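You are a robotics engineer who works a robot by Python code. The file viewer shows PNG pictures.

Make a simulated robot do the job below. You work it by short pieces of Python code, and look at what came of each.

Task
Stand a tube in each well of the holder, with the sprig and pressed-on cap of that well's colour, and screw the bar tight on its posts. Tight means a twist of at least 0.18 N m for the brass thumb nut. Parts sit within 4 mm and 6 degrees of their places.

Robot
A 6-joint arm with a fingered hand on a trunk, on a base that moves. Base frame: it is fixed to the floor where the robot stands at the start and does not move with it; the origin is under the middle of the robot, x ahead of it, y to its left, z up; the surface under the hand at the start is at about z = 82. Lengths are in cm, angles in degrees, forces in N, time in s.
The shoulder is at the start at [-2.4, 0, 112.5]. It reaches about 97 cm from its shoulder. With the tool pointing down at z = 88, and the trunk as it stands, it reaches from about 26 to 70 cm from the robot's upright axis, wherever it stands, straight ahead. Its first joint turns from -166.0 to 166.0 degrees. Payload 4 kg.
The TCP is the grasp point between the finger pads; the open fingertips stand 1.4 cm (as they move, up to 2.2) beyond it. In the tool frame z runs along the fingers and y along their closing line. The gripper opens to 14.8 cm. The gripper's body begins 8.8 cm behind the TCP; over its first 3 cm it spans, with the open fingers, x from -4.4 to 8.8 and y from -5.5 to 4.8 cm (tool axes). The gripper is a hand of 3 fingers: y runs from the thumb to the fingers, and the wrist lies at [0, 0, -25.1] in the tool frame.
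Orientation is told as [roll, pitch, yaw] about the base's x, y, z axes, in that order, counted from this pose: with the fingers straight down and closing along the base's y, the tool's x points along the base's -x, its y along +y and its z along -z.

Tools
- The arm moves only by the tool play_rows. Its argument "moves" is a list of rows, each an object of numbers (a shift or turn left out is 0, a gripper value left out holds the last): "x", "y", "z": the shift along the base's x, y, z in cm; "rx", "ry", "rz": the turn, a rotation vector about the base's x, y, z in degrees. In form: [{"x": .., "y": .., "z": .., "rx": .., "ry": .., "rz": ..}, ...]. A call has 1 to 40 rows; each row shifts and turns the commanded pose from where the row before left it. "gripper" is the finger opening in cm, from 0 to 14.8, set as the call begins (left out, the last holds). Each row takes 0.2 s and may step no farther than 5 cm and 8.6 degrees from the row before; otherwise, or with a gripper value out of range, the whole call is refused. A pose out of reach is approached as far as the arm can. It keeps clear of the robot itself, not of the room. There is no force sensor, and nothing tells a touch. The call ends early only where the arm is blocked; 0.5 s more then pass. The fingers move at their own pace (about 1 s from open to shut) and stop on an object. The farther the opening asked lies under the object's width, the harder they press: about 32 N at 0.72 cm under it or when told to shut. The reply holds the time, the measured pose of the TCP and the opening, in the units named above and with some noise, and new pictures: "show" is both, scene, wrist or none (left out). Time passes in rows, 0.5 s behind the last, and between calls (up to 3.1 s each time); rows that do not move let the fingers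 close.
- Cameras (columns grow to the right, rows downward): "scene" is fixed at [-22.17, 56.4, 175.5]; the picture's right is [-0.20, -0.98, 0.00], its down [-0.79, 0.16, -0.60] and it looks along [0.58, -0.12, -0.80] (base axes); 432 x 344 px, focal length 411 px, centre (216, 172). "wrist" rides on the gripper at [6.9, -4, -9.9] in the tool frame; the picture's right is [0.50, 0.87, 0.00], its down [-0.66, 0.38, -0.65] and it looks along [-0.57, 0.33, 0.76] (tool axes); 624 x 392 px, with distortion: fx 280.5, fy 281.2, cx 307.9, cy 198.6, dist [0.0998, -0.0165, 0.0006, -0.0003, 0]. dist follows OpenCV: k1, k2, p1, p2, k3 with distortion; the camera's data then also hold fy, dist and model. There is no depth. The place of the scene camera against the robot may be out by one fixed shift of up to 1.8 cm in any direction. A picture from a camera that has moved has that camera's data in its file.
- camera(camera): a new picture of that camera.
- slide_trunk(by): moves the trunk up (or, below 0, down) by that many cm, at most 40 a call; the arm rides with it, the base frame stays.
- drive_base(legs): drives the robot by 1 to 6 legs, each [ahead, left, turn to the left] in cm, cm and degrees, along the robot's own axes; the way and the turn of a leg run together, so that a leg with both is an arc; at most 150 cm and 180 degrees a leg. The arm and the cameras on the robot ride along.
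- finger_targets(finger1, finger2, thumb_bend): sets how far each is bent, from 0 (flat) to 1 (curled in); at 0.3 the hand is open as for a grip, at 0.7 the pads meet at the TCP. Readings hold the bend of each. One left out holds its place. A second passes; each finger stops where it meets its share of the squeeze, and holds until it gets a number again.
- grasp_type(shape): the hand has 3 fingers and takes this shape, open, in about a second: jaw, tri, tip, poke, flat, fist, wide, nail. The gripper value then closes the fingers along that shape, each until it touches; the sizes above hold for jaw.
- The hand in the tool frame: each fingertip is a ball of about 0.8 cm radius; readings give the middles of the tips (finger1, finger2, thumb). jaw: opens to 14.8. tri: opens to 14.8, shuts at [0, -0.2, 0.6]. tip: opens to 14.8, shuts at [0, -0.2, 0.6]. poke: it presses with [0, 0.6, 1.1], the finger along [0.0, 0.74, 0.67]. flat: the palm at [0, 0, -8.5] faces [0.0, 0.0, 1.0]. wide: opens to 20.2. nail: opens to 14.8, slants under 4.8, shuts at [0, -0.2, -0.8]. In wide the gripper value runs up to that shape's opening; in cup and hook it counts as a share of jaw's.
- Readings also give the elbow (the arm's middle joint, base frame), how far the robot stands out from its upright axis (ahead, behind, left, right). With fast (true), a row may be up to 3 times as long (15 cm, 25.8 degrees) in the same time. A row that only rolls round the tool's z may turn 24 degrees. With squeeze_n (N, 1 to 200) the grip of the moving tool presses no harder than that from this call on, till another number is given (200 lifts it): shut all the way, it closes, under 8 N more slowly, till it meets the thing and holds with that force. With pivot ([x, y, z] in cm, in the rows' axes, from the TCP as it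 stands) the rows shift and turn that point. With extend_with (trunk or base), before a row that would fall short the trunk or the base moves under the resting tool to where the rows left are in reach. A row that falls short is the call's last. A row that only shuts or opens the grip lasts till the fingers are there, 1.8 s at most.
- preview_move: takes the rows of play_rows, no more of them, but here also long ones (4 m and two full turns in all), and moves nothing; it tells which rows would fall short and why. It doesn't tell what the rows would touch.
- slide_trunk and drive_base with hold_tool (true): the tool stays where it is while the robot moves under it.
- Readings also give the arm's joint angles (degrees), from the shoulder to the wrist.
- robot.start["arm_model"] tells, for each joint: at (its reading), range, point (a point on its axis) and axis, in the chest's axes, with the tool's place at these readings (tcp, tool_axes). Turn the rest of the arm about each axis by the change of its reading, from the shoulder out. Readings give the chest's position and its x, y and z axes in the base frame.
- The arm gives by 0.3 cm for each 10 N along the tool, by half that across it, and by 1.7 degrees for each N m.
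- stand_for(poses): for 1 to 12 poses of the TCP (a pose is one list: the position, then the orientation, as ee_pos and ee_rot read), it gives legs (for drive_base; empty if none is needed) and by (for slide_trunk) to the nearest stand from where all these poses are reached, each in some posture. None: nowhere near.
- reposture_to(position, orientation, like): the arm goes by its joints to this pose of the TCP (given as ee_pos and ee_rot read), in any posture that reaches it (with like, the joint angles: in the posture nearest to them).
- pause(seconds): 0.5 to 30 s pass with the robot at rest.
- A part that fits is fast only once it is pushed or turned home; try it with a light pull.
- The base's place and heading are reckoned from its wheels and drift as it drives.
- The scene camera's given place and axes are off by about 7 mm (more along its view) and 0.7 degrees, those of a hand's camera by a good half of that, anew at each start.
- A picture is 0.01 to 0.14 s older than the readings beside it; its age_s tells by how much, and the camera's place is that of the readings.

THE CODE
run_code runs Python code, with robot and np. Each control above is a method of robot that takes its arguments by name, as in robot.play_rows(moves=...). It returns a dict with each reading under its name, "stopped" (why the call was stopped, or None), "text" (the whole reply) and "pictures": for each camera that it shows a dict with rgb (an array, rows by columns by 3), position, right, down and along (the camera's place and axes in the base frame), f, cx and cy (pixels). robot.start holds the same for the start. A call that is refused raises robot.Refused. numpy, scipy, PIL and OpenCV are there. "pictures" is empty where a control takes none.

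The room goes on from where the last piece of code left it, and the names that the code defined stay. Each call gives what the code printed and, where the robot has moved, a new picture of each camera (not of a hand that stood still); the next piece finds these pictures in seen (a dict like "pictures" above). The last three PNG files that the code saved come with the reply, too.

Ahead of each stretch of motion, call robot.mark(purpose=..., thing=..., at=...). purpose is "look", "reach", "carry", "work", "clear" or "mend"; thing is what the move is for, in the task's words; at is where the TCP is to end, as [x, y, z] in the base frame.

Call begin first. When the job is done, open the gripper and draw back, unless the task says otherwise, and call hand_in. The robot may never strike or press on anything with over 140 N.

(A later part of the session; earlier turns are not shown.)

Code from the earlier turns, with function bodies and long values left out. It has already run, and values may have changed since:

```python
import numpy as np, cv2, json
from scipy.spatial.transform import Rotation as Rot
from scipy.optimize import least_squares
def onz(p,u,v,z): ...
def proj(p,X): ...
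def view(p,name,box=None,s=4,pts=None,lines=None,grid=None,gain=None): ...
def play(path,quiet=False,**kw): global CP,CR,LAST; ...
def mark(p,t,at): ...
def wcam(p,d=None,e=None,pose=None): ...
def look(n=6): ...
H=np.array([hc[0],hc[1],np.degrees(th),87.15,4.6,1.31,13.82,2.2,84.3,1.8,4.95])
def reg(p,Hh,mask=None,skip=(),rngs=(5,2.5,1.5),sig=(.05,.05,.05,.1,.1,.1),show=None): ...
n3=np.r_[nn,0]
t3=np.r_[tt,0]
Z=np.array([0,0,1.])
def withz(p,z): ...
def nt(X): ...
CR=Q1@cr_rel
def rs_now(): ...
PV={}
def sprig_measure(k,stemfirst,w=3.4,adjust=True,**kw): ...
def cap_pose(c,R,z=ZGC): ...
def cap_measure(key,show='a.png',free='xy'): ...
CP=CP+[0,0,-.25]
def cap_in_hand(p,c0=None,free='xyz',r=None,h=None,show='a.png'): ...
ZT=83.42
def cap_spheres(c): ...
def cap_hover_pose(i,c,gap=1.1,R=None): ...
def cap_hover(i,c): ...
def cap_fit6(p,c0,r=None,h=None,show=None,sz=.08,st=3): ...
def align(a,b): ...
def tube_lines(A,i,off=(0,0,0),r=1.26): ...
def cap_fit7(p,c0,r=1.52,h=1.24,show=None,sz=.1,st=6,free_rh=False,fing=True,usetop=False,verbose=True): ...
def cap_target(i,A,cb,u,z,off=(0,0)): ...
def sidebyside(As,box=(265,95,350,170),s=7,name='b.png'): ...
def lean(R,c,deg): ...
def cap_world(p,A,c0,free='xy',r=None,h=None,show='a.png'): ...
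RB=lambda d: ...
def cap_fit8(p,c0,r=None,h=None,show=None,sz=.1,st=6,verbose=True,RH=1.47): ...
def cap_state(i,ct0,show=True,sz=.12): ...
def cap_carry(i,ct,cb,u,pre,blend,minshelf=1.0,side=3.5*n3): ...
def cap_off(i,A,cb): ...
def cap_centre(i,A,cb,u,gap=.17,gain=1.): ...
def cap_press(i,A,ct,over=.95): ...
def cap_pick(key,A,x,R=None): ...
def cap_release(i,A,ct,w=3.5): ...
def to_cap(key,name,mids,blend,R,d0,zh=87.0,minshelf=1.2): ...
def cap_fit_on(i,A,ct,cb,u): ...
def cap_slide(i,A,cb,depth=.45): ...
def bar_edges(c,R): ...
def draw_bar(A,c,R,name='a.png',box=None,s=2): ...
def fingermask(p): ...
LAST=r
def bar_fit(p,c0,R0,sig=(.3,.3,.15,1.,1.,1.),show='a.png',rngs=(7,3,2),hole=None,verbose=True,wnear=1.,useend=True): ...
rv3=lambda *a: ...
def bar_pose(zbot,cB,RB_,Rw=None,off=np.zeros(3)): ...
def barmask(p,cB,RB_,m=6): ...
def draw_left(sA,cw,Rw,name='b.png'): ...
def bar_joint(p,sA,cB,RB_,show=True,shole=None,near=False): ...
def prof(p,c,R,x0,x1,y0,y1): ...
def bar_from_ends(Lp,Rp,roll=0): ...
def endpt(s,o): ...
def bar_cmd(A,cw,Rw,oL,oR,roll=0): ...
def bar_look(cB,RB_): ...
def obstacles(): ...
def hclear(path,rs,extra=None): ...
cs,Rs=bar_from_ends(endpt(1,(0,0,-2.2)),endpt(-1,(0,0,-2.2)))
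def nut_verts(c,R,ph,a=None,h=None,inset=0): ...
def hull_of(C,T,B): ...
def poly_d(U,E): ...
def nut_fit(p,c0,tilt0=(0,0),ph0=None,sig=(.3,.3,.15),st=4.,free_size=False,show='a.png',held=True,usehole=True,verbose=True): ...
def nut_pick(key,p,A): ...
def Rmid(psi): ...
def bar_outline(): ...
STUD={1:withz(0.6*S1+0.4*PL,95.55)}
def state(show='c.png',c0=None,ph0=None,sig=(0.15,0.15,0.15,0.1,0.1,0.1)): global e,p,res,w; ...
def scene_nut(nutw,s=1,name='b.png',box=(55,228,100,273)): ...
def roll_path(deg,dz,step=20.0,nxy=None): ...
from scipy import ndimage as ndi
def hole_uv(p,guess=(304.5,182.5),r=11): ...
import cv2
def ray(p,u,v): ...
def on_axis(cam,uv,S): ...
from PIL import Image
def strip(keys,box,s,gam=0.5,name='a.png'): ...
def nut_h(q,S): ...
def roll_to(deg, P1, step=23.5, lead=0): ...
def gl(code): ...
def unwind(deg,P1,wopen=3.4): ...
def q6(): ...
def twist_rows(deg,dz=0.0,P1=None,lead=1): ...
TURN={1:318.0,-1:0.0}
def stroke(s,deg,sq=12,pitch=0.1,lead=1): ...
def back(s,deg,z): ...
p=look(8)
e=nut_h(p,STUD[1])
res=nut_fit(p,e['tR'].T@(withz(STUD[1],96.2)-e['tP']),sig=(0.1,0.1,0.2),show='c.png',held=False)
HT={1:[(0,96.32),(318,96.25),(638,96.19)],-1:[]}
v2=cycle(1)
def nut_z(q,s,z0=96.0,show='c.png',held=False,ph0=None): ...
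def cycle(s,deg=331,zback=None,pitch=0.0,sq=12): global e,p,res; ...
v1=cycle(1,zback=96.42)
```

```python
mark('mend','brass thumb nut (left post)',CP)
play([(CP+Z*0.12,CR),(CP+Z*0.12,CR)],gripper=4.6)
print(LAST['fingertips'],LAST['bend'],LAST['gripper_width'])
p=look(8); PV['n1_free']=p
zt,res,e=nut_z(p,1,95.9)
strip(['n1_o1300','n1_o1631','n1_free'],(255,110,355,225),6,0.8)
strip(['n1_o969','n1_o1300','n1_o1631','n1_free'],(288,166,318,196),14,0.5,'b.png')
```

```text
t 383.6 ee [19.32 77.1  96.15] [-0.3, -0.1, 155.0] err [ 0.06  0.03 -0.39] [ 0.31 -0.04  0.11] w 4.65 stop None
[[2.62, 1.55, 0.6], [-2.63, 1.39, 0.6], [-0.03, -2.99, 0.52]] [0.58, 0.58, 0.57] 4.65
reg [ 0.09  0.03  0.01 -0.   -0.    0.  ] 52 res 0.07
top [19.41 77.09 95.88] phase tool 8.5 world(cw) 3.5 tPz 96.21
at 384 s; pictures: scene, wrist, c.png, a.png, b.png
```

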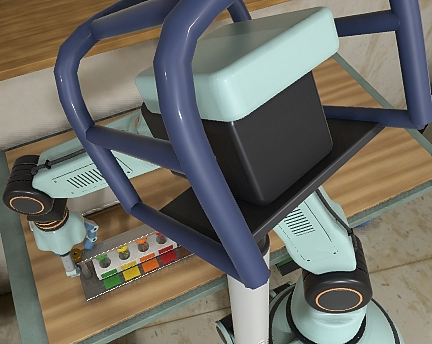

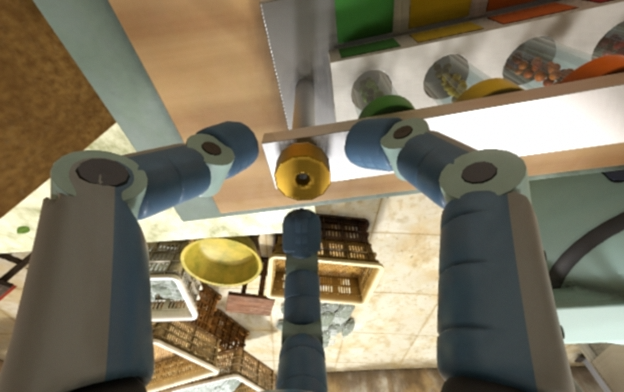

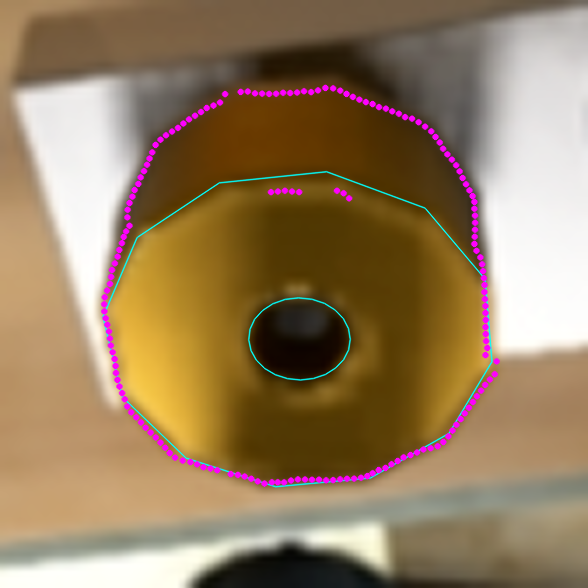

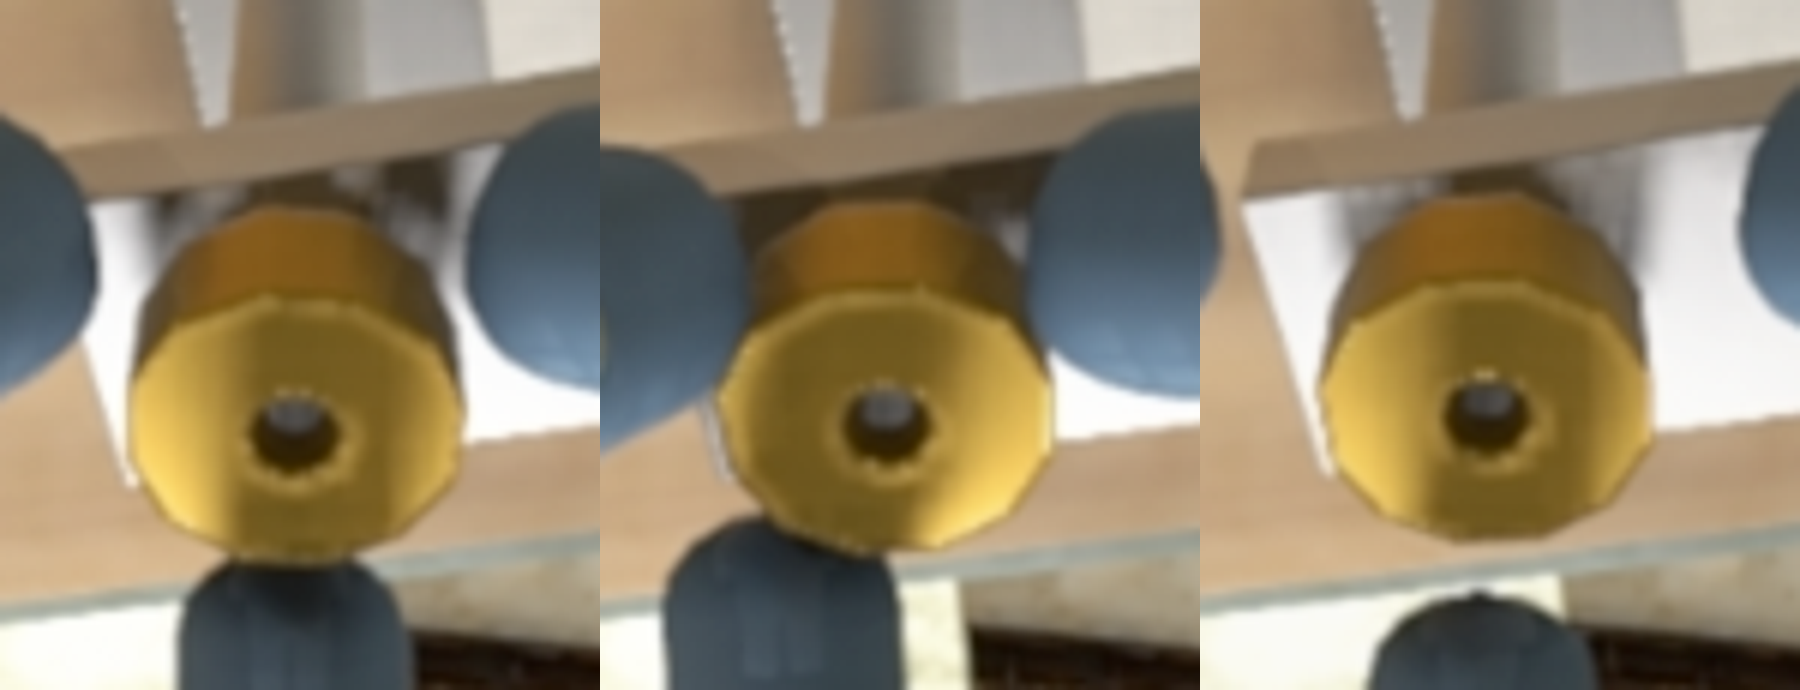

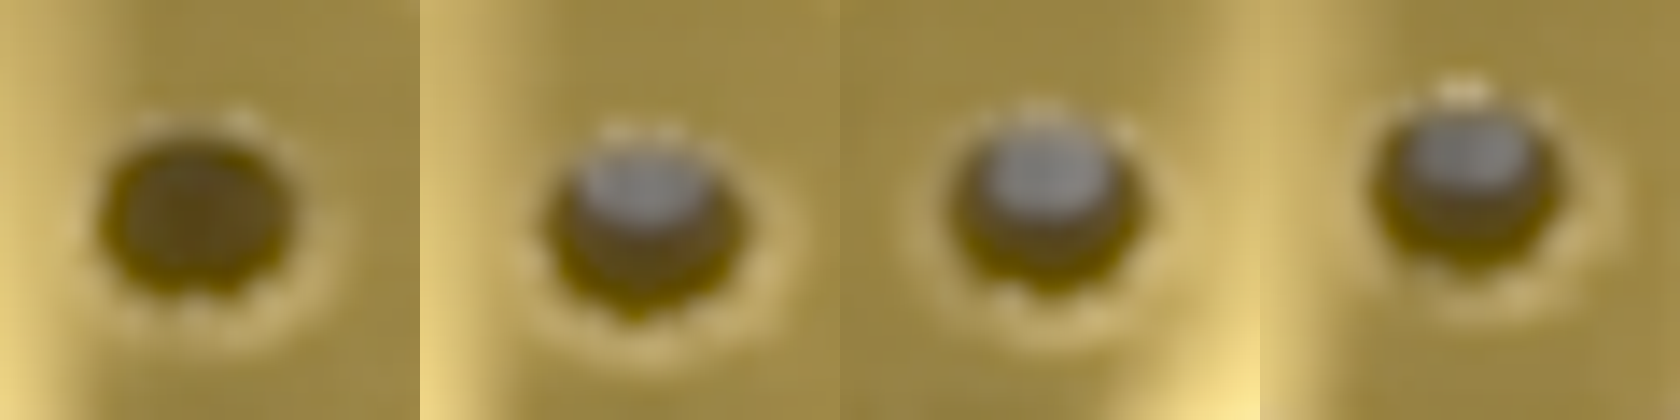

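```python
mark('work','brass thumb nut (left post)',CP-Z*0.12)
Pa=CP-Z*0.14
play([(Pa,CR),(Pa,CR),(Pa,CR)],gripper=1.0,squeeze_n=20)
print(LAST['fingertips'],LAST['bend'],LAST['gripper_width'])
p=look(6); PV['n1_g6']=p; nut_z(p,1,95.9,held=True)
play(twist_rows(20,lead=0))
print(LAST['fingertips'],LAST['bend'],LAST['gripper_width'],q6())
p=look(6); PV['n1_g6b']=p; nut_z(p,1,95.9,held=True)
strip(['n1_g6','n1_g6b'],(240,110,370,240),7,0.8)
```

```text
t 385.4 ee [19.2  76.98 95.88] [-0.2, -0.1, 155.0] err [-0.06 -0.09 -0.52] [0.22 0.01 0.11] w 2.51 stop None
[[1.65, 0.95, 0.51], [-1.57, 0.82, 0.43], [0.06, -1.84, 0.55]] [0.65, 0.66, 0.63] 2.51
reg [ 0.1   0.05  0.02 -0.   -0.   -0.01] 52 res 0.09
top [19.41 77.1  95.87] phase tool 13.4 world(cw) 8.3 tPz 96.0
t 386.4 ee [19.23 77.13 96.11] [-0.2, 0.1, 135.0] err [-0.03  0.06 -0.29] [ 0.07 -0.21  0.11] w 2.36 stop None
[[1.67, 0.54, 0.54], [-1.14, 1.11, 0.58], [0.06, -1.84, 0.55]] [0.66, 0.66, 0.63] 2.36 -145.3
reg [ 0.16  0.   -0.01  0.   -0.    0.01] 24 res 0.13
top [19.42 77.11 95.93] phase tool 22.5 world(cw) 7.5 tPz 96.07
at 386 s; pictures: scene, wrist, c.png, a.png
```

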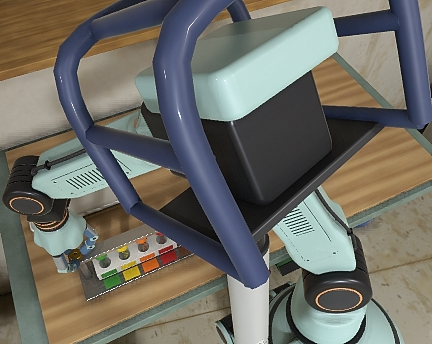

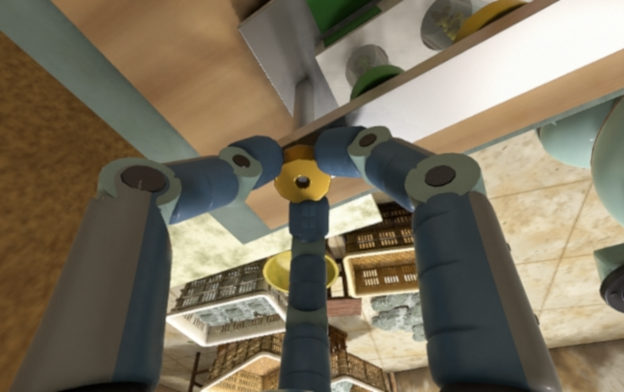

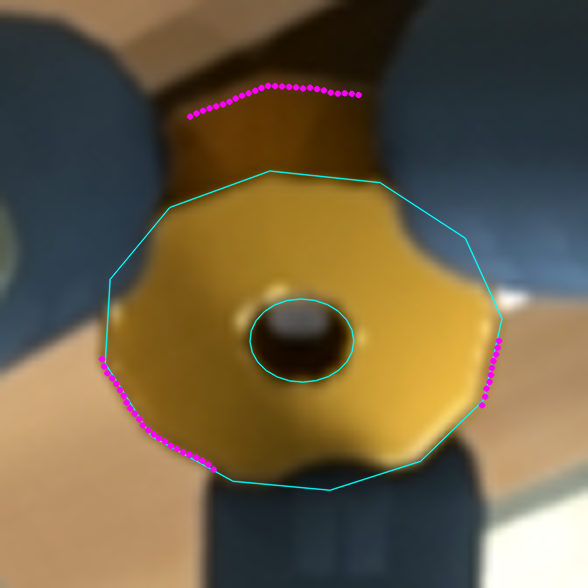

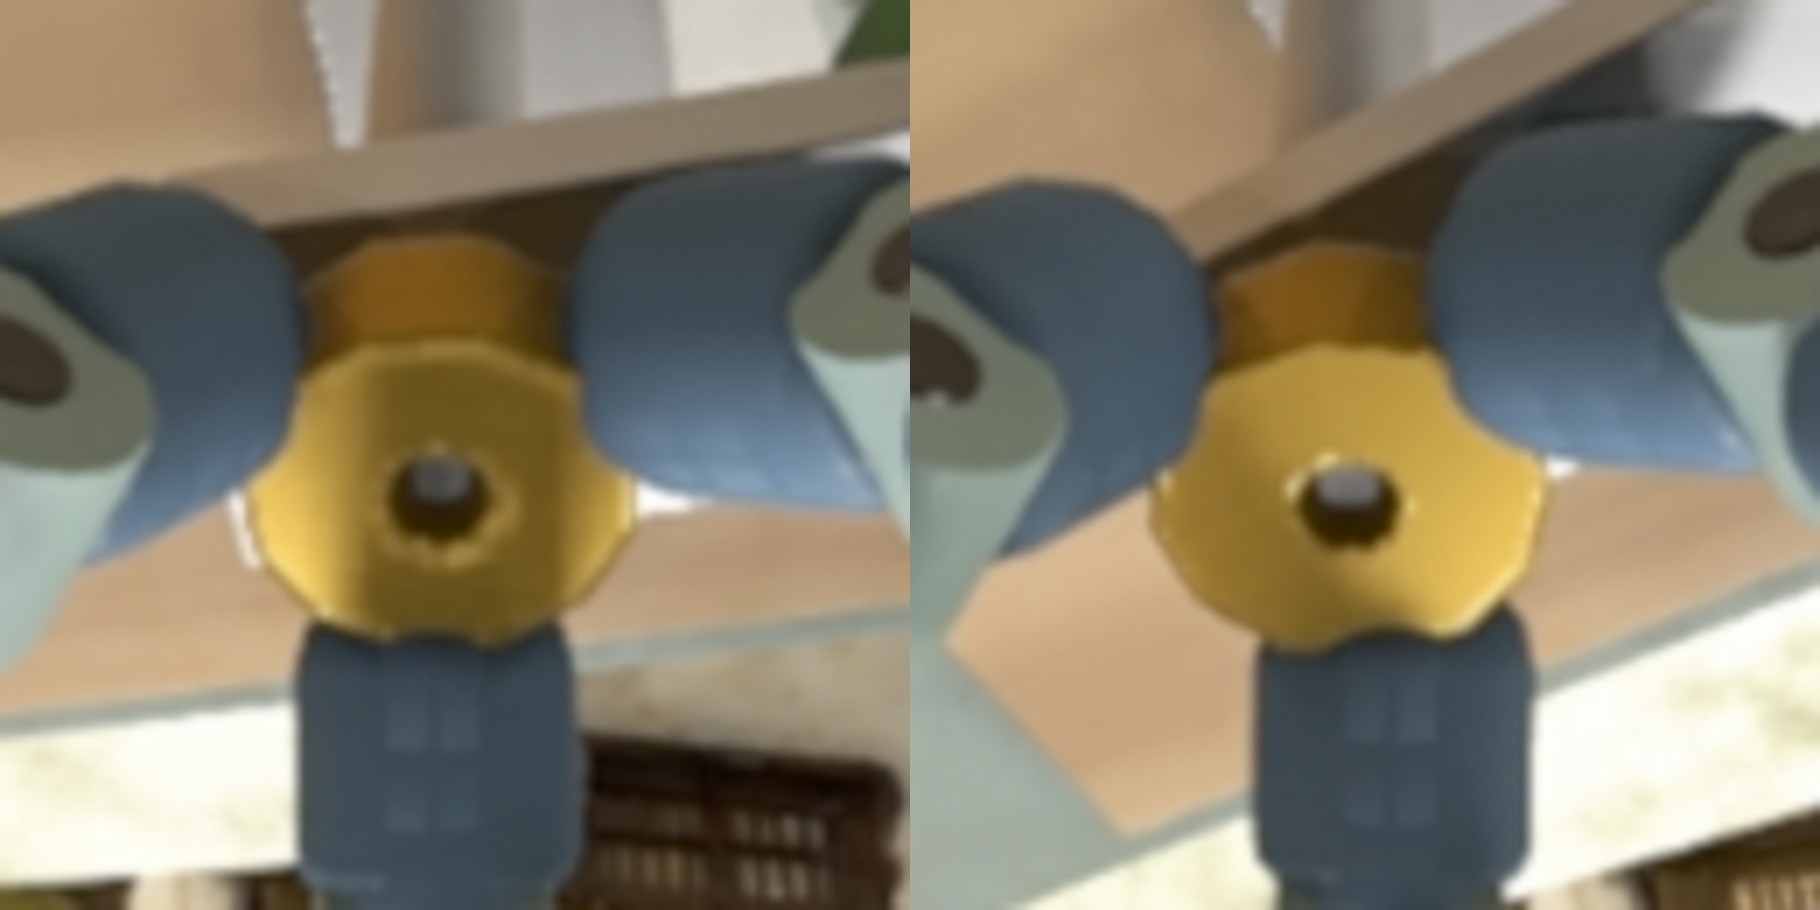

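```python
def yaw_of(R): return np.degrees(np.arctan2(-R[1,0],-R[0,0]))
def dyaw(a,b): return (yaw_of(a)-yaw_of(b)+180)%360-180
for k_ in ['n1h','n1_0','n1_120','n1_318','n1_pull','n1_o1','n1_s2','n1_o2','n1_s969','n1_o969','n1_s1300','n1_o1300','n1_s1631','n1_o1631','n1_free','n1_g6','n1_g6b']:
    sr=PV[k_]['src']; print(k_,'ee %.2f cam %.2f'%(dyaw(sr['ee'][1],sr['cmd'][1]),dyaw(sr['cam'][1],sr['cmd'][1])),PV[k_]['read']['joint angles'])
ys=[]
for i in range(8):
    r_=robot.camera(camera='wrist'); q_=r_['pictures']['wrist']
    ys.append((np.degrees(np.arctan2(q_['right'][1],q_['right'][0])),*q_['position']))
np.set_printoptions(precision=3)
print(np.array(ys)); print([k for k in r_ if k!='pictures'])
np.set_printoptions(precision=2)
```

```text
n1h ee 0.21 cam 0.43 [-58.7, 17.9, 0.0, 90.4, -10.2, 66.2, -154.9]
n1_0 ee 0.21 cam 0.15 [-58.4, 19.2, 0.0, 93.7, -10.7, 61.5, -154.2]
n1_120 ee 0.21 cam 0.41 [-57.9, 19.4, 0.0, 93.4, -10.2, 61.8, -35.0]
n1_318 ee 0.11 cam 0.22 [-58.2, 19.4, 0.0, 93.5, -10.4, 61.8, 163.6]
n1_pull ee 0.11 cam 0.30 [-58.3, 19.3, 0.0, 93.3, -10.4, 62.2, 163.6]
n1_o1 ee 0.41 cam 0.53 [-58.2, 19.3, 0.0, 93.4, -10.4, 62.1, -154.8]
n1_s2 ee -0.19 cam -0.05 [-58.2, 19.3, 0.0, 93.7, -10.5, 61.6, 165.8]
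n1_o2 ee 0.21 cam 0.23 [-58.3, 19.1, 0.0, 93.9, -10.7, 61.6, -165.2]
n1_s969 ee 0.11 cam 0.25 [-58.2, 19.3, 0.0, 94.1, -10.7, 61.3, 165.8]
n1_o969 ee 0.31 cam 0.40 [-58.2, 19.3, 0.0, 93.9, -10.6, 61.4, -165.4]
n1_s1300 ee -0.09 cam -0.04 [-58.0, 19.5, 0.0, 93.8, -10.4, 61.3, 165.7]
n1_o1300 ee 0.21 cam 0.25 [-58.2, 19.4, 0.0, 93.9, -10.6, 61.1, -165.3]
n1_s1631 ee 0.01 cam 0.08 [-58.2, 19.6, 0.0, 93.5, -10.5, 61.1, 165.8]
n1_o1631 ee 0.31 cam 0.47 [-58.2, 19.3, 0.0, 94.0, -10.5, 61.1, -165.5]
n1_free ee 0.11 cam 0.14 [-58.2, 19.2, 0.0, 93.9, -10.5, 61.3, -165.4]
n1_g6 ee 0.11 cam 0.20 [-58.2, 19.2, 0.0, 94.1, -10.5, 61.0, -165.3]
n1_g6b ee 0.11 cam 0.08 [-58.2, 19.4, 0.0, 93.8, -10.6, 61.3, -145.3]
[[-105.128   26.98    75.14   105.89 ]
 [-105.128   26.98    75.14   105.89 ]
 [-105.128   26.98    75.14   105.89 ]
 [-105.128   26.98    75.14   105.89 ]
 [-105.128   26.98    75.14   105.89 ]
 [-105.128   26.98    75.14   105.89 ]
 [-105.128   26.98    75.14   105.89 ]
 [-105.128   26.98    75.14   105.89 ]]
['stopped', 'text', 'taken']
at 386 s; pictures: none, as the robot has not moved
```

```python
def cam_of(q):
    import io,contextlib
    with contextlib.redirect_stdout(io.StringIO()):
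        return reg(q,H,barmask(wcam(q),cs,Rs),tuple(range(6)),sig=(0.1,0.1,0.05,0.03,0.03,0.05))
def rect(q,s,ztop,ph=None,N=420,Rr=1.7,gam=0.7,cam=None):
    cam=cam_of(q) if cam is None else cam
    g=(np.arange(N)+0.5)/N*2*Rr-Rr
    U,V=np.meshgrid(g,g)
    # picture right = base +x, picture up = base +y (seen from above)
    Xw=np.stack([STUD[s][0]+U,STUD[s][1]-V,np.full_like(U,ztop)],-1).reshape(-1,3)
    uv_=proj(cam,Xw)
    im=np.stack([ndi.map_coordinates(q['rgb'][...,c].astype(float),[uv_[:,1],uv_[:,0]],order=3) for c in range(3)],-1).reshape(N,N,3)
    im=(np.clip(im/255,0,1)**gam*255).astype(np.uint8).copy()
    if ph is not None:
        for k in range(12):
            an=np.radians(ph+30*k)
            pt=lambda r:(int(round((r*np.cos(an)+Rr)/(2*Rr)*N*16)),int(round((-r*np.sin(an)+Rr)/(2*Rr)*N*16)))
            cv2.line(im,pt(1.05),pt(1.2),(0,255,255),1,cv2.LINE_AA,4); cv2.line(im,pt(1.36),pt(1.6),(0,255,255),1,cv2.LINE_AA,4)
    return im
def rects(keys,s,ztop,ph,name='a.png'):
    Image.fromarray(np.concatenate([rect(PV[k],s,ztop,ph) for k in keys],1)).save(name)
rects(['n1_o1631','n1_free','n1_g6','n1_g6b'],1,95.9,-3.5)
rects(['n1_o1631','n1_free','n1_g6','n1_g6b'],1,94.9,-3.5,'b.png')
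```

```text
at 386 s; pictures: a.png, b.png
```

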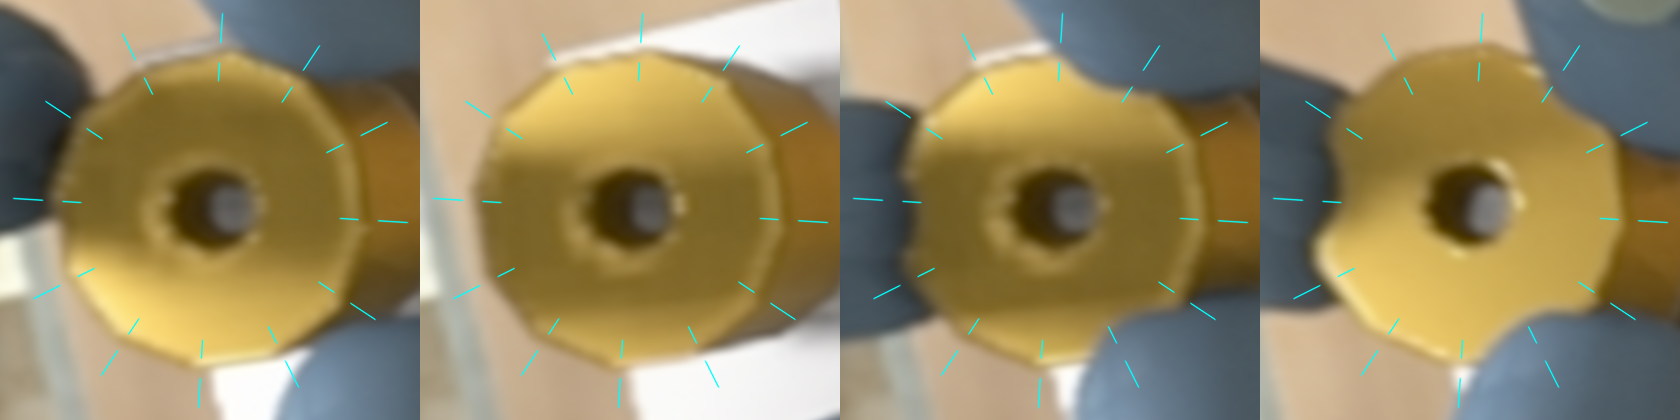

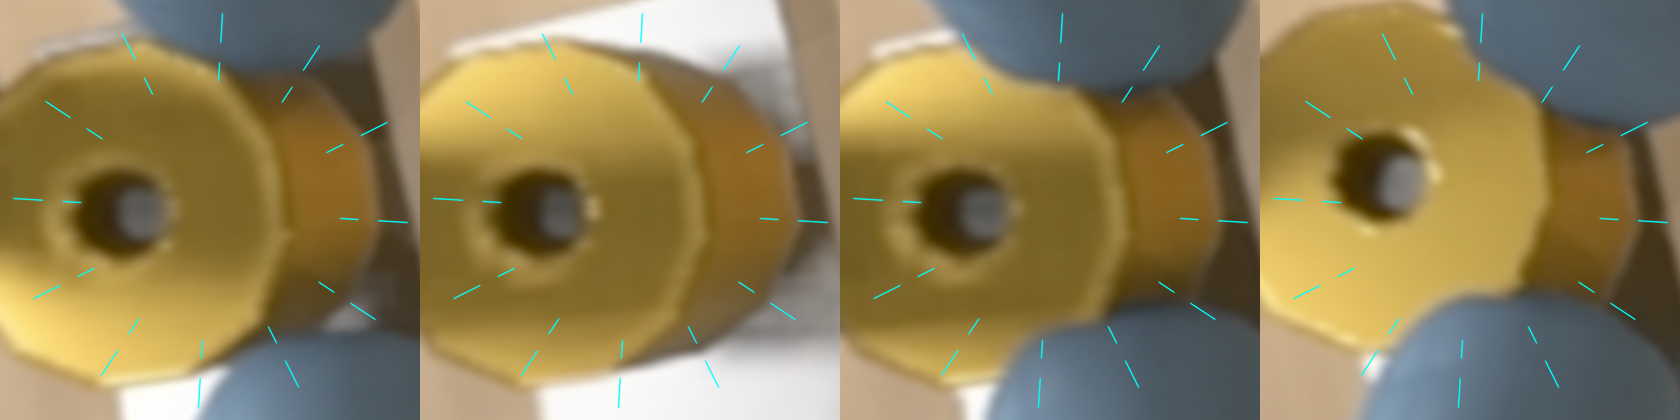

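```python
def rect_nt(q,zp,s=1,N=600,Rr=4.0,gam=0.7,cam=None,lines=True):
    cam=cam_of(q) if cam is None else cam
    g=(np.arange(N)+0.5)/N*2*Rr-Rr
    U,V=np.meshgrid(g,g)
    # picture right = -t, picture up = +n
    Xw=(withz(STUD[s],zp)[None,None]-U[...,None]*t3-V[...,None]*n3).reshape(-1,3)
    uv_=proj(cam,Xw)
    im=np.stack([ndi.map_coordinates(q['rgb'][...,c].astype(float),[uv_[:,1],uv_[:,0]],order=3) for c in range(3)],-1).reshape(N,N,3)
    im=(np.clip(im/255,0,1)**gam*255).astype(np.uint8).copy()
    f=lambda x:int(round((x+Rr)/(2*Rr)*N))
    if lines:
        for vv in(-1.415,1.415):
            for u0 in np.arange(-Rr,Rr,0.5): cv2.line(im,(f(u0),f(vv)),(f(u0+0.15),f(vv)),(0,255,255),1)
        for v0 in np.arange(-1.4,1.4,0.5): cv2.line(im,(f(-1.8*s),f(v0)),(f(-1.8*s),f(v0+0.15)),(0,255,255),1)
        cv2.circle(im,(f(0),f(0)),2,(255,0,255),-1)
    return im
Image.fromarray(np.concatenate([rect_nt(PV[k],94.35) for k in ['n1h','n1_120','n1_free']],1)).save('a.png')
Image.fromarray(np.concatenate([rect_nt(PV[k],93.35) for k in ['n1h','n1_120','n1_free']],1)).save('b.png')
print([k for k in PV])
```

```text
['g', 'y', 'kh', 'kl', 'k1', 'k2', 'over', 'low', 'kc', 'kc0', 'kc1', 'kh1', 'ks1', 'ks3', 'kp', 'kd', 'rel4', 'rel2', 'rel5', 'rel1', 'oc', 'rel3', 'bh', 'bg0', 'bg1', 'bl', 'bg2', 'bg3', 'bl2', 'bp0', 'bp0s', 'brel', 'brels', 'n1h', 'n1_0', 'n1_120', 'n1_318', 'n1_pull', 'n1_o1', 'n1_s2', 'n1_o2', 'n1_s969', 'n1_o969', 'n1_s1300', 'n1_o1300', 'n1_s1631', 'n1_o1631', 'n1_free', 'n1_g6', 'n1_g6b']
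at 386 s; pictures: a.png, b.png
```

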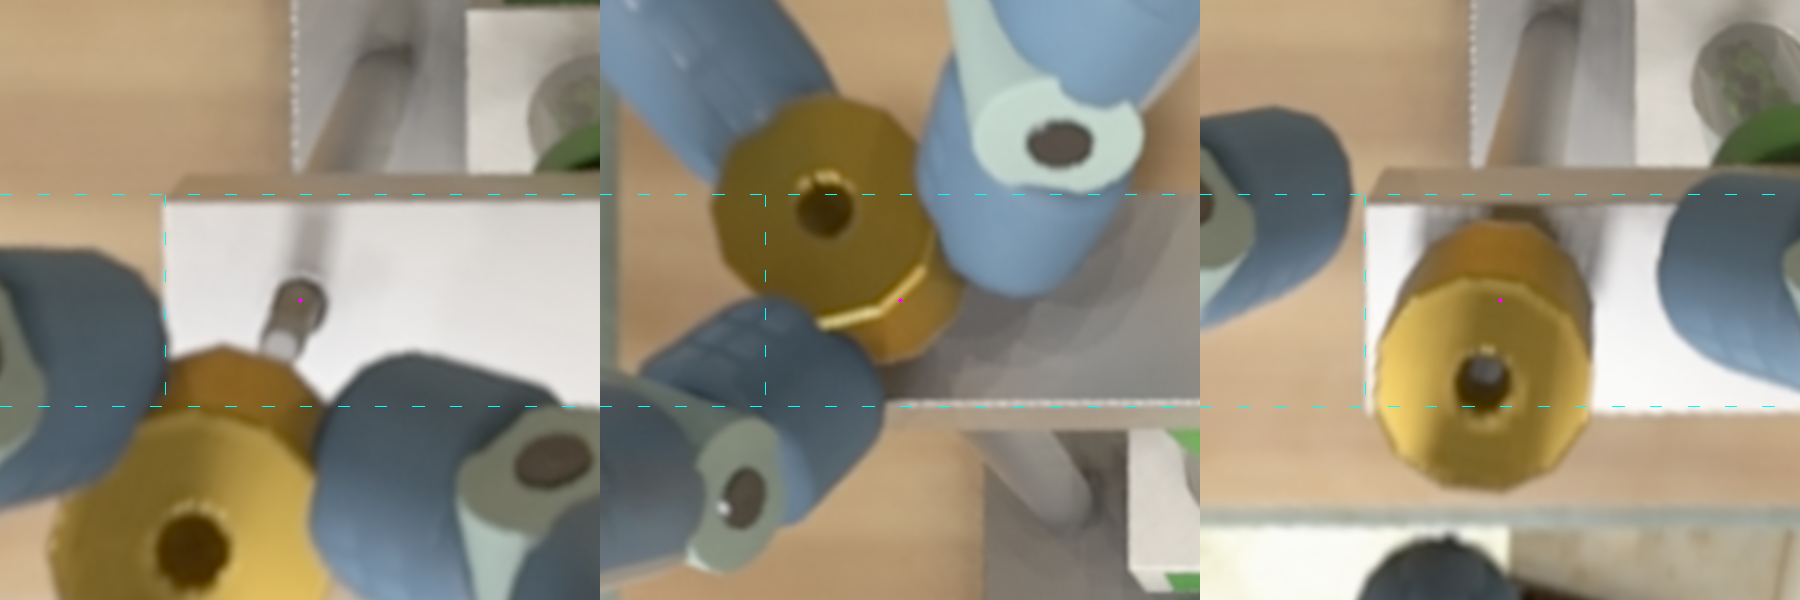

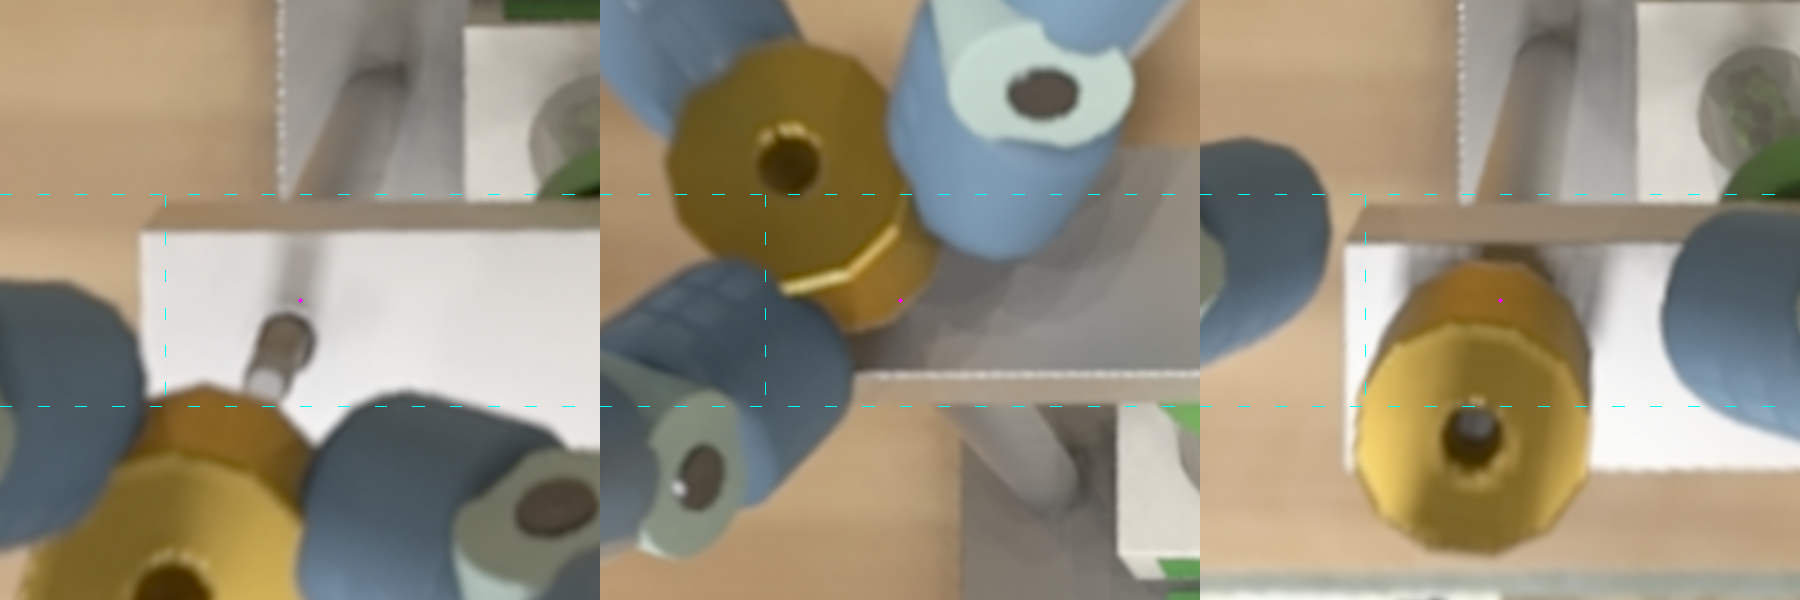

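```python
def twist_report(key,s,zt=95.9):
    global p
    p=look(6); PV[key]=p; sr=p['src']
    print(key,'tips',LAST['fingertips'],'w',LAST['gripper_width'],'bend',LAST['bend'],'lag ee %.2f cam %.2f'%(dyaw(sr['ee'][1],sr['cmd'][1]),dyaw(sr['cam'][1],sr['cmd'][1])),'q6',q6())
    nut_z(p,s,zt,held=True)
play([(CP,CR),(CP,CR)]+twist_rows(12,lead=0),gripper=0.0,squeeze_n=36)
twist_report('n1_g6c',1)
rects(['n1_free','n1_g6b','n1_g6c'],1,95.9,-3.5,'b.png')
strip(['n1_g6b','n1_g6c'],(240,110,370,240),7,0.8)
```

```text
t 387.5 ee [19.36 77.14 95.84] [0.0, -0.1, 123.1] err [ 0.1   0.07 -0.56] [0.08 0.05 0.21] w 2.4 stop None
n1_g6c tips [[1.6, 0.28, 0.44], [-1.08, 1.23, 0.41], [0.04, -1.71, 0.44]] w 2.4 bend [0.67, 0.66, 0.64] lag ee 0.21 cam 0.33 q6 -133.5
reg [ 0.08 -0.04 -0.01 -0.   -0.   -0.  ] 23 res 0.12
top [19.46 77.16 95.87] phase tool 9.5 world(cw) 6.4 tPz 95.92
at 388 s; pictures: scene, wrist, c.png, b.png, a.png
```

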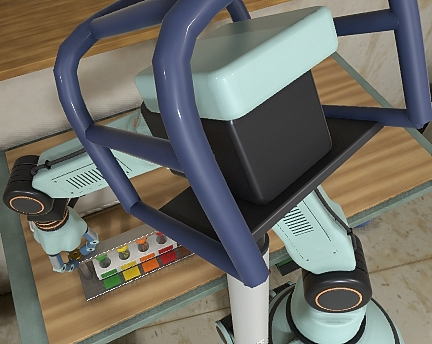

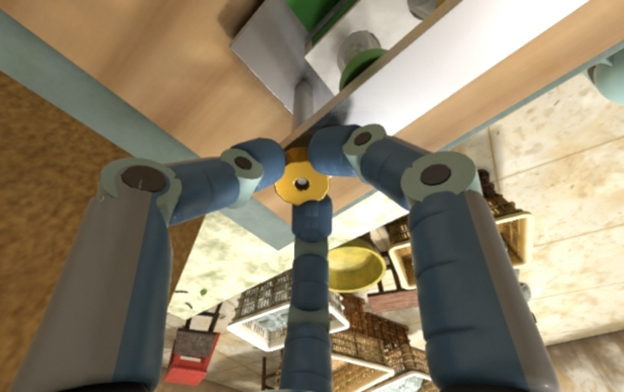

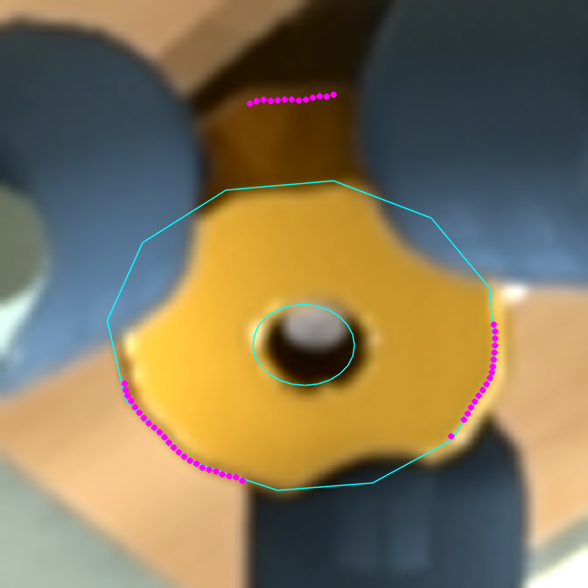

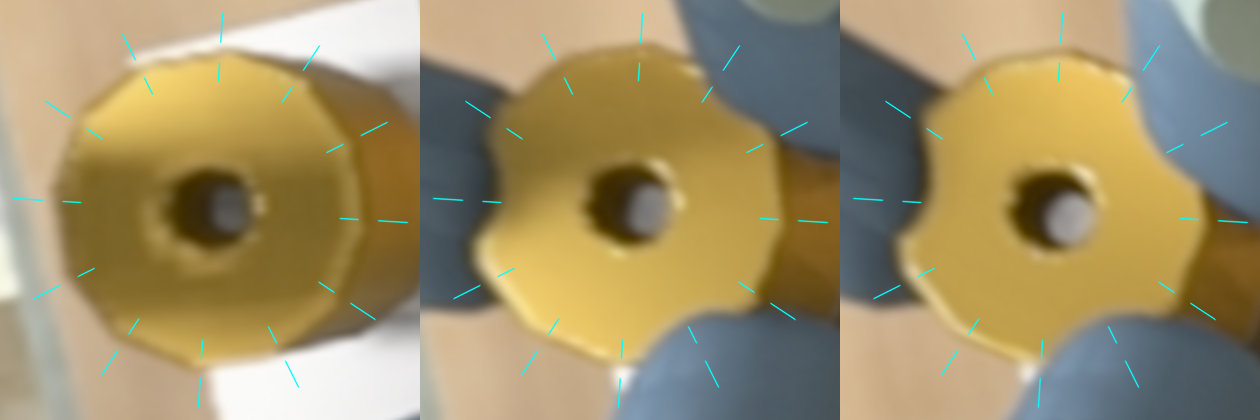

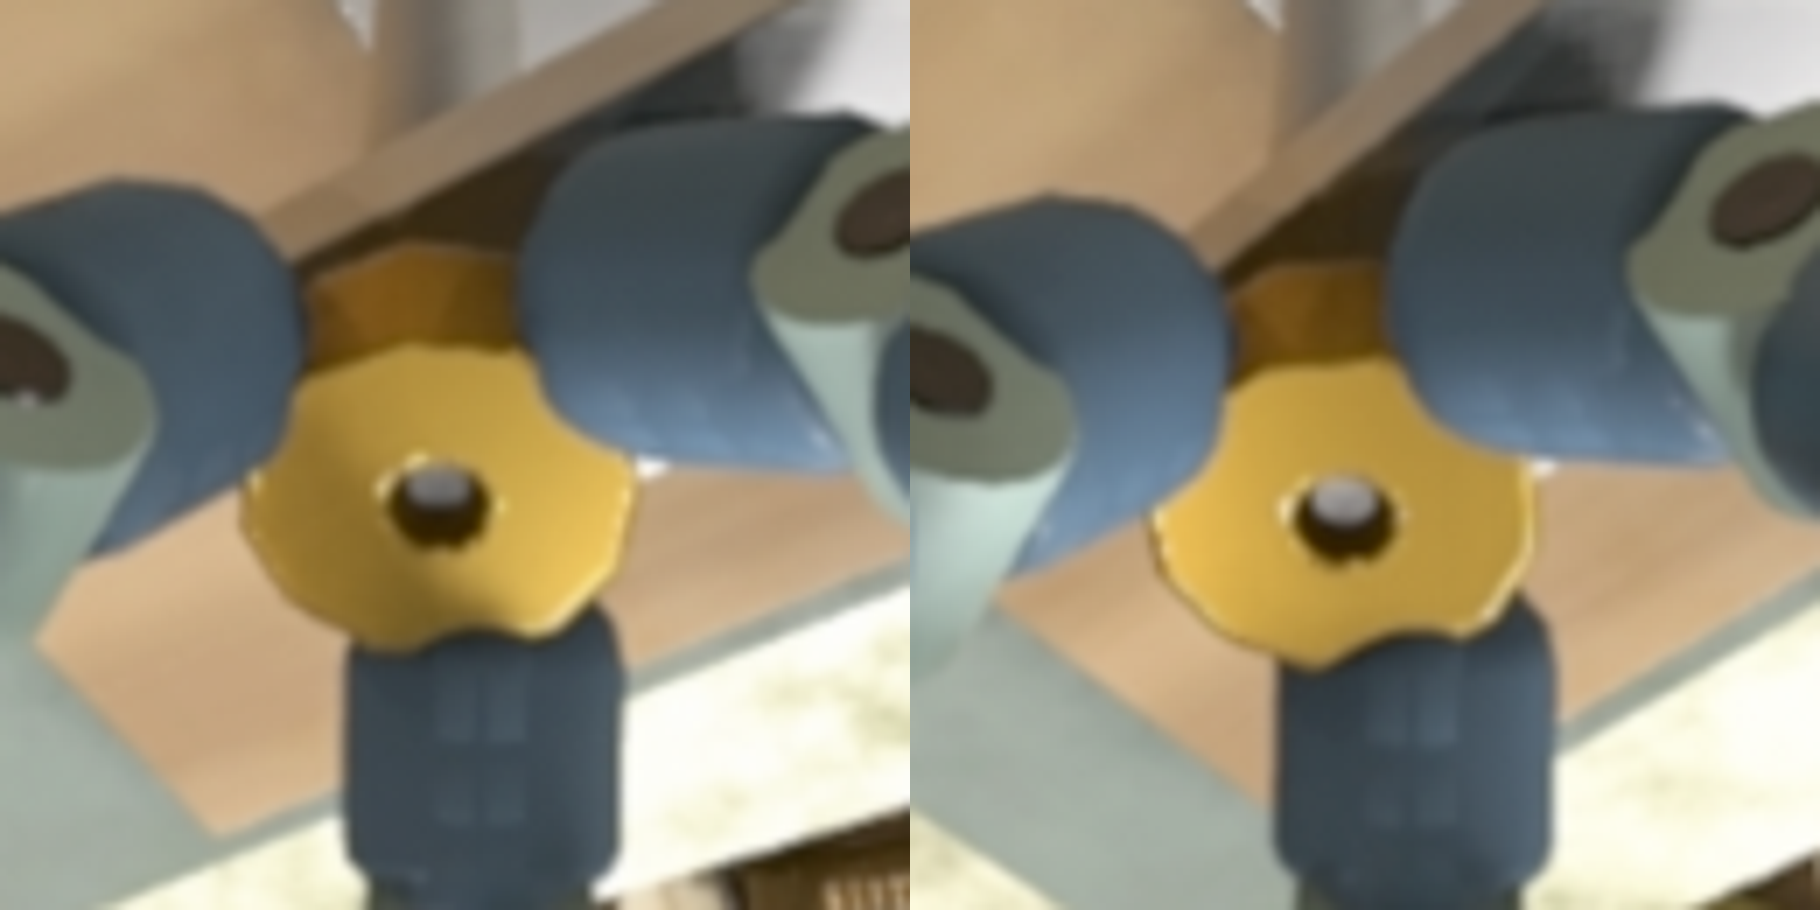

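```python
def relpose(qa,qb,show=None):
    ca=wcam(qa)
    ga=cv2.cvtColor(qa['rgb'],cv2.COLOR_RGB2GRAY); gb=cv2.cvtColor(qb['rgb'],cv2.COLOR_RGB2GRAY)
    fm_=fingermask(qa)|fingermask(qb)
    if fm_.mean()>0.6: fm_=~(fingermask(qa)&fingermask(qb))
    ok=~ndi.binary_dilation(fm_,iterations=14)
    ok[:8]=ok[-8:]=False; ok[:,:8]=ok[:,-8:]=False
    ok[110:240,230:380]=False
    pts=cv2.goodFeaturesToTrack(ga,400,0.01,6,mask=ok.astype(np.uint8))
    nx,st_,er=cv2.calcOpticalFlowPyrLK(ga,gb,pts,None,winSize=(13,13),maxLevel=2)
    pts=pts[:,0].astype(float); nx=nx[:,0].astype(float); g=(st_[:,0]>0); pts=pts[g]; nx=nx[g]
    Xs=[];near=[]
    for u_,v_ in pts:
        o_,d_=ray(ca,u_,v_)
        if d_[2]<-0.05:
            Xt=o_+d_*(ZT+1.5-o_[2])/d_[2]
            if nt(Xt)[0]>NEDGE: Xs.append(Xt); near.append(1); continue
            Xs.append(o_+d_*min((10-o_[2])/d_[2],250)); near.append(0)
        else: Xs.append(o_+d_*200); near.append(0)
    Xs=np.array(Xs); near=np.array(near)
    def cam2(x):
        Rr=Rot.from_rotvec(np.radians(x[3:])).as_matrix()
        return dict(ca,position=ca['tP']+Rr@(ca['position']-ca['tP'])+x[:3],right=Rr@ca['right'],down=Rr@ca['down'],along=Rr@ca['along'])
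    f=lambda x:np.r_[(proj(cam2(x),Xs)-nx).ravel(),x[:3]*0.3]
    s_=least_squares(f,np.zeros(6),loss='cauchy',f_scale=0.2)
    r_=np.abs(f(s_.x)[:-3]); J=s_.jac; sd=np.sqrt(np.diag(np.linalg.inv(J.T@J)))*0.15
    print('relpose dP',s_.x[:3].round(3),'dRot(base)',s_.x[3:].round(3),'sd',sd[3:].round(3),'n',len(pts),'near',near.sum(),'res',np.median(r_).round(2))
    if show: view(qa,show,s=2,pts=pts)
    return s_.x
cc=wcam(PV['n1_free'])
print(nt(onz(cc,400,197,ZT)), nt(onz(cc,230,213,ZT)))
NEDGE=24.0
np.set_printoptions(precision=3)
relpose(PV['n1_free'],PV['n1_g6'],'a.png')
relpose(PV['n1_o1631'],PV['n1_free'])
relpose(PV['n1_o1300'],PV['n1_o1631'])
relpose(PV['n1_o969'],PV['n1_o1300'])
relpose(PV['n1_o2'],PV['n1_o969'])
relpose(PV['n1_s969'],PV['n1_s1300'])
relpose(PV['n1_s1300'],PV['n1_s1631'])
relpose(PV['n1_318'],PV['n1_pull'])
np.set_printoptions(precision=2)
```

```text
[24.27 62.21 83.42] [24.91 80.69 83.42]
relpose dP [-0.012  0.024 -0.178] dRot(base) [-0.036 -0.012 -0.007] sd [0.009 0.004 0.005] n 233 near 65 res 0.13
relpose dP [0.012 0.    0.177] dRot(base) [-0.019  0.013 -0.171] sd [0.009 0.004 0.005] n 233 near 63 res 0.19
relpose dP [ 0.04  -0.057  0.09 ] dRot(base) [0.1   0.018 0.192] sd [0.008 0.004 0.004] n 237 near 79 res 0.17
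relpose dP [ 0.014  0.02  -0.033] dRot(base) [ 0.103 -0.021 -0.145] sd [0.008 0.004 0.005] n 255 near 70 res 0.22
relpose dP [ 0.024  0.116 -0.11 ] dRot(base) [0.03  0.113 0.012] sd [0.007 0.004 0.004] n 245 near 58 res 0.16
relpose dP [ 0.111  0.134 -0.131] dRot(base) [ 0.091  0.259 -0.168] sd [0.006 0.003 0.004] n 268 near 65 res 0.19
relpose dP [-0.022  0.4    0.027] dRot(base) [ 0.344 -0.166  0.172] sd [0.007 0.004 0.005] n 213 near 55 res 0.2
relpose dP [ 0.002 -0.016  0.126] dRot(base) [-0.206  0.083 -0.025] sd [0.006 0.004 0.004] n 220 near 52 res 0.14
at 388 s; pictures: a.png
```

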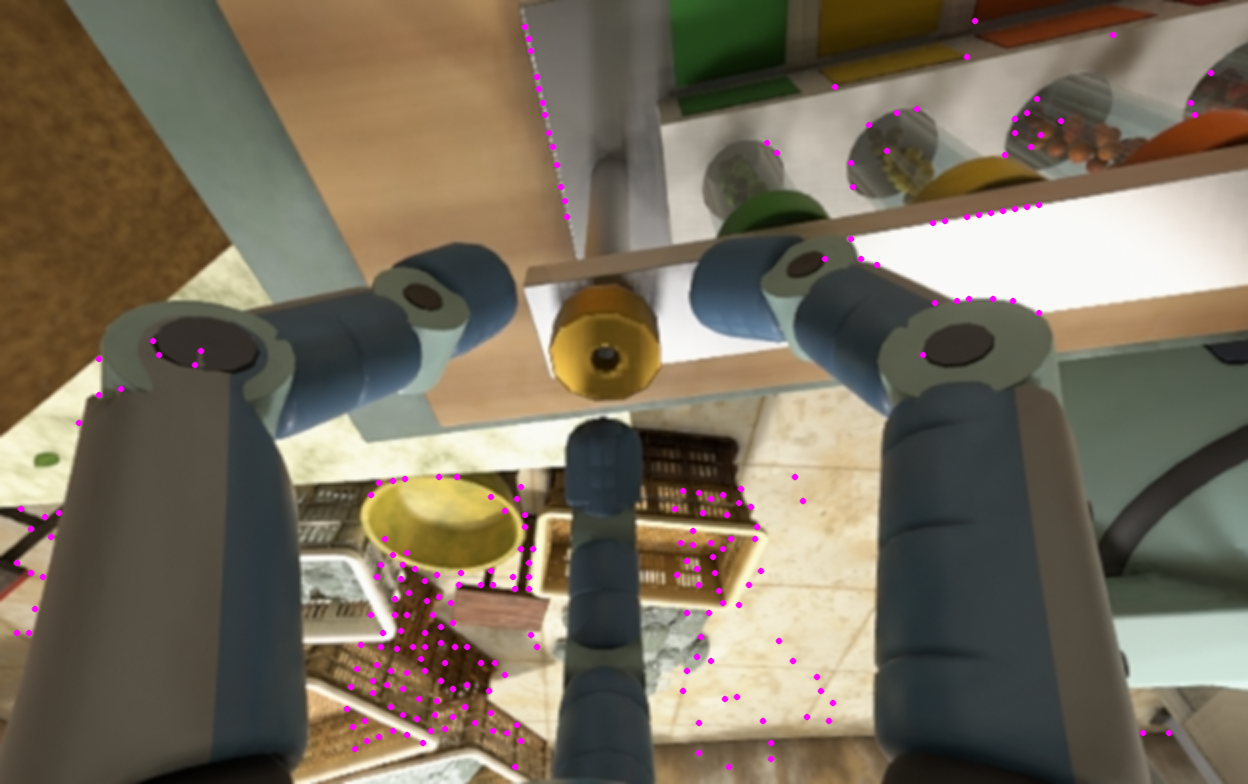

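```python
play([(CP,CR),(CP,CR)],gripper=0.0,squeeze_n=16)
twist_report('n1_g6d',1)
np.set_printoptions(precision=3)
relpose(PV['n1_g6c'],PV['n1_g6d'])
np.set_printoptions(precision=2)
strip(['n1_g6c','n1_g6d'],(240,110,370,240),7,0.8)
```

```text
t 388.4 ee [19.46 76.94 96.01] [-0.2, 0.1, 123.5] err [ 0.2  -0.13 -0.39] [ 0.03 -0.22  0.61] w 2.39 stop None
n1_g6d tips [[1.51, 0.58, 0.46], [-1.63, 0.66, 0.47], [0.02, -1.87, 0.47]] w 2.39 bend [0.66, 0.65, 0.64] lag ee 0.61 cam 0.55 q6 -133.8
reg [ 0.06  0.05 -0.    0.   -0.    0.  ] 23 res 0.16
top [19.45 77.15 95.91] phase tool 13.1 world(cw) 9.7 tPz 96.07
relpose dP [ 0.01  -0.07   0.033] dRot(base) [-0.043 -0.023  0.356] sd [0.005 0.004 0.004] n 209 near 34 res 0.1
at 388 s; pictures: scene, wrist, c.png, a.png
```

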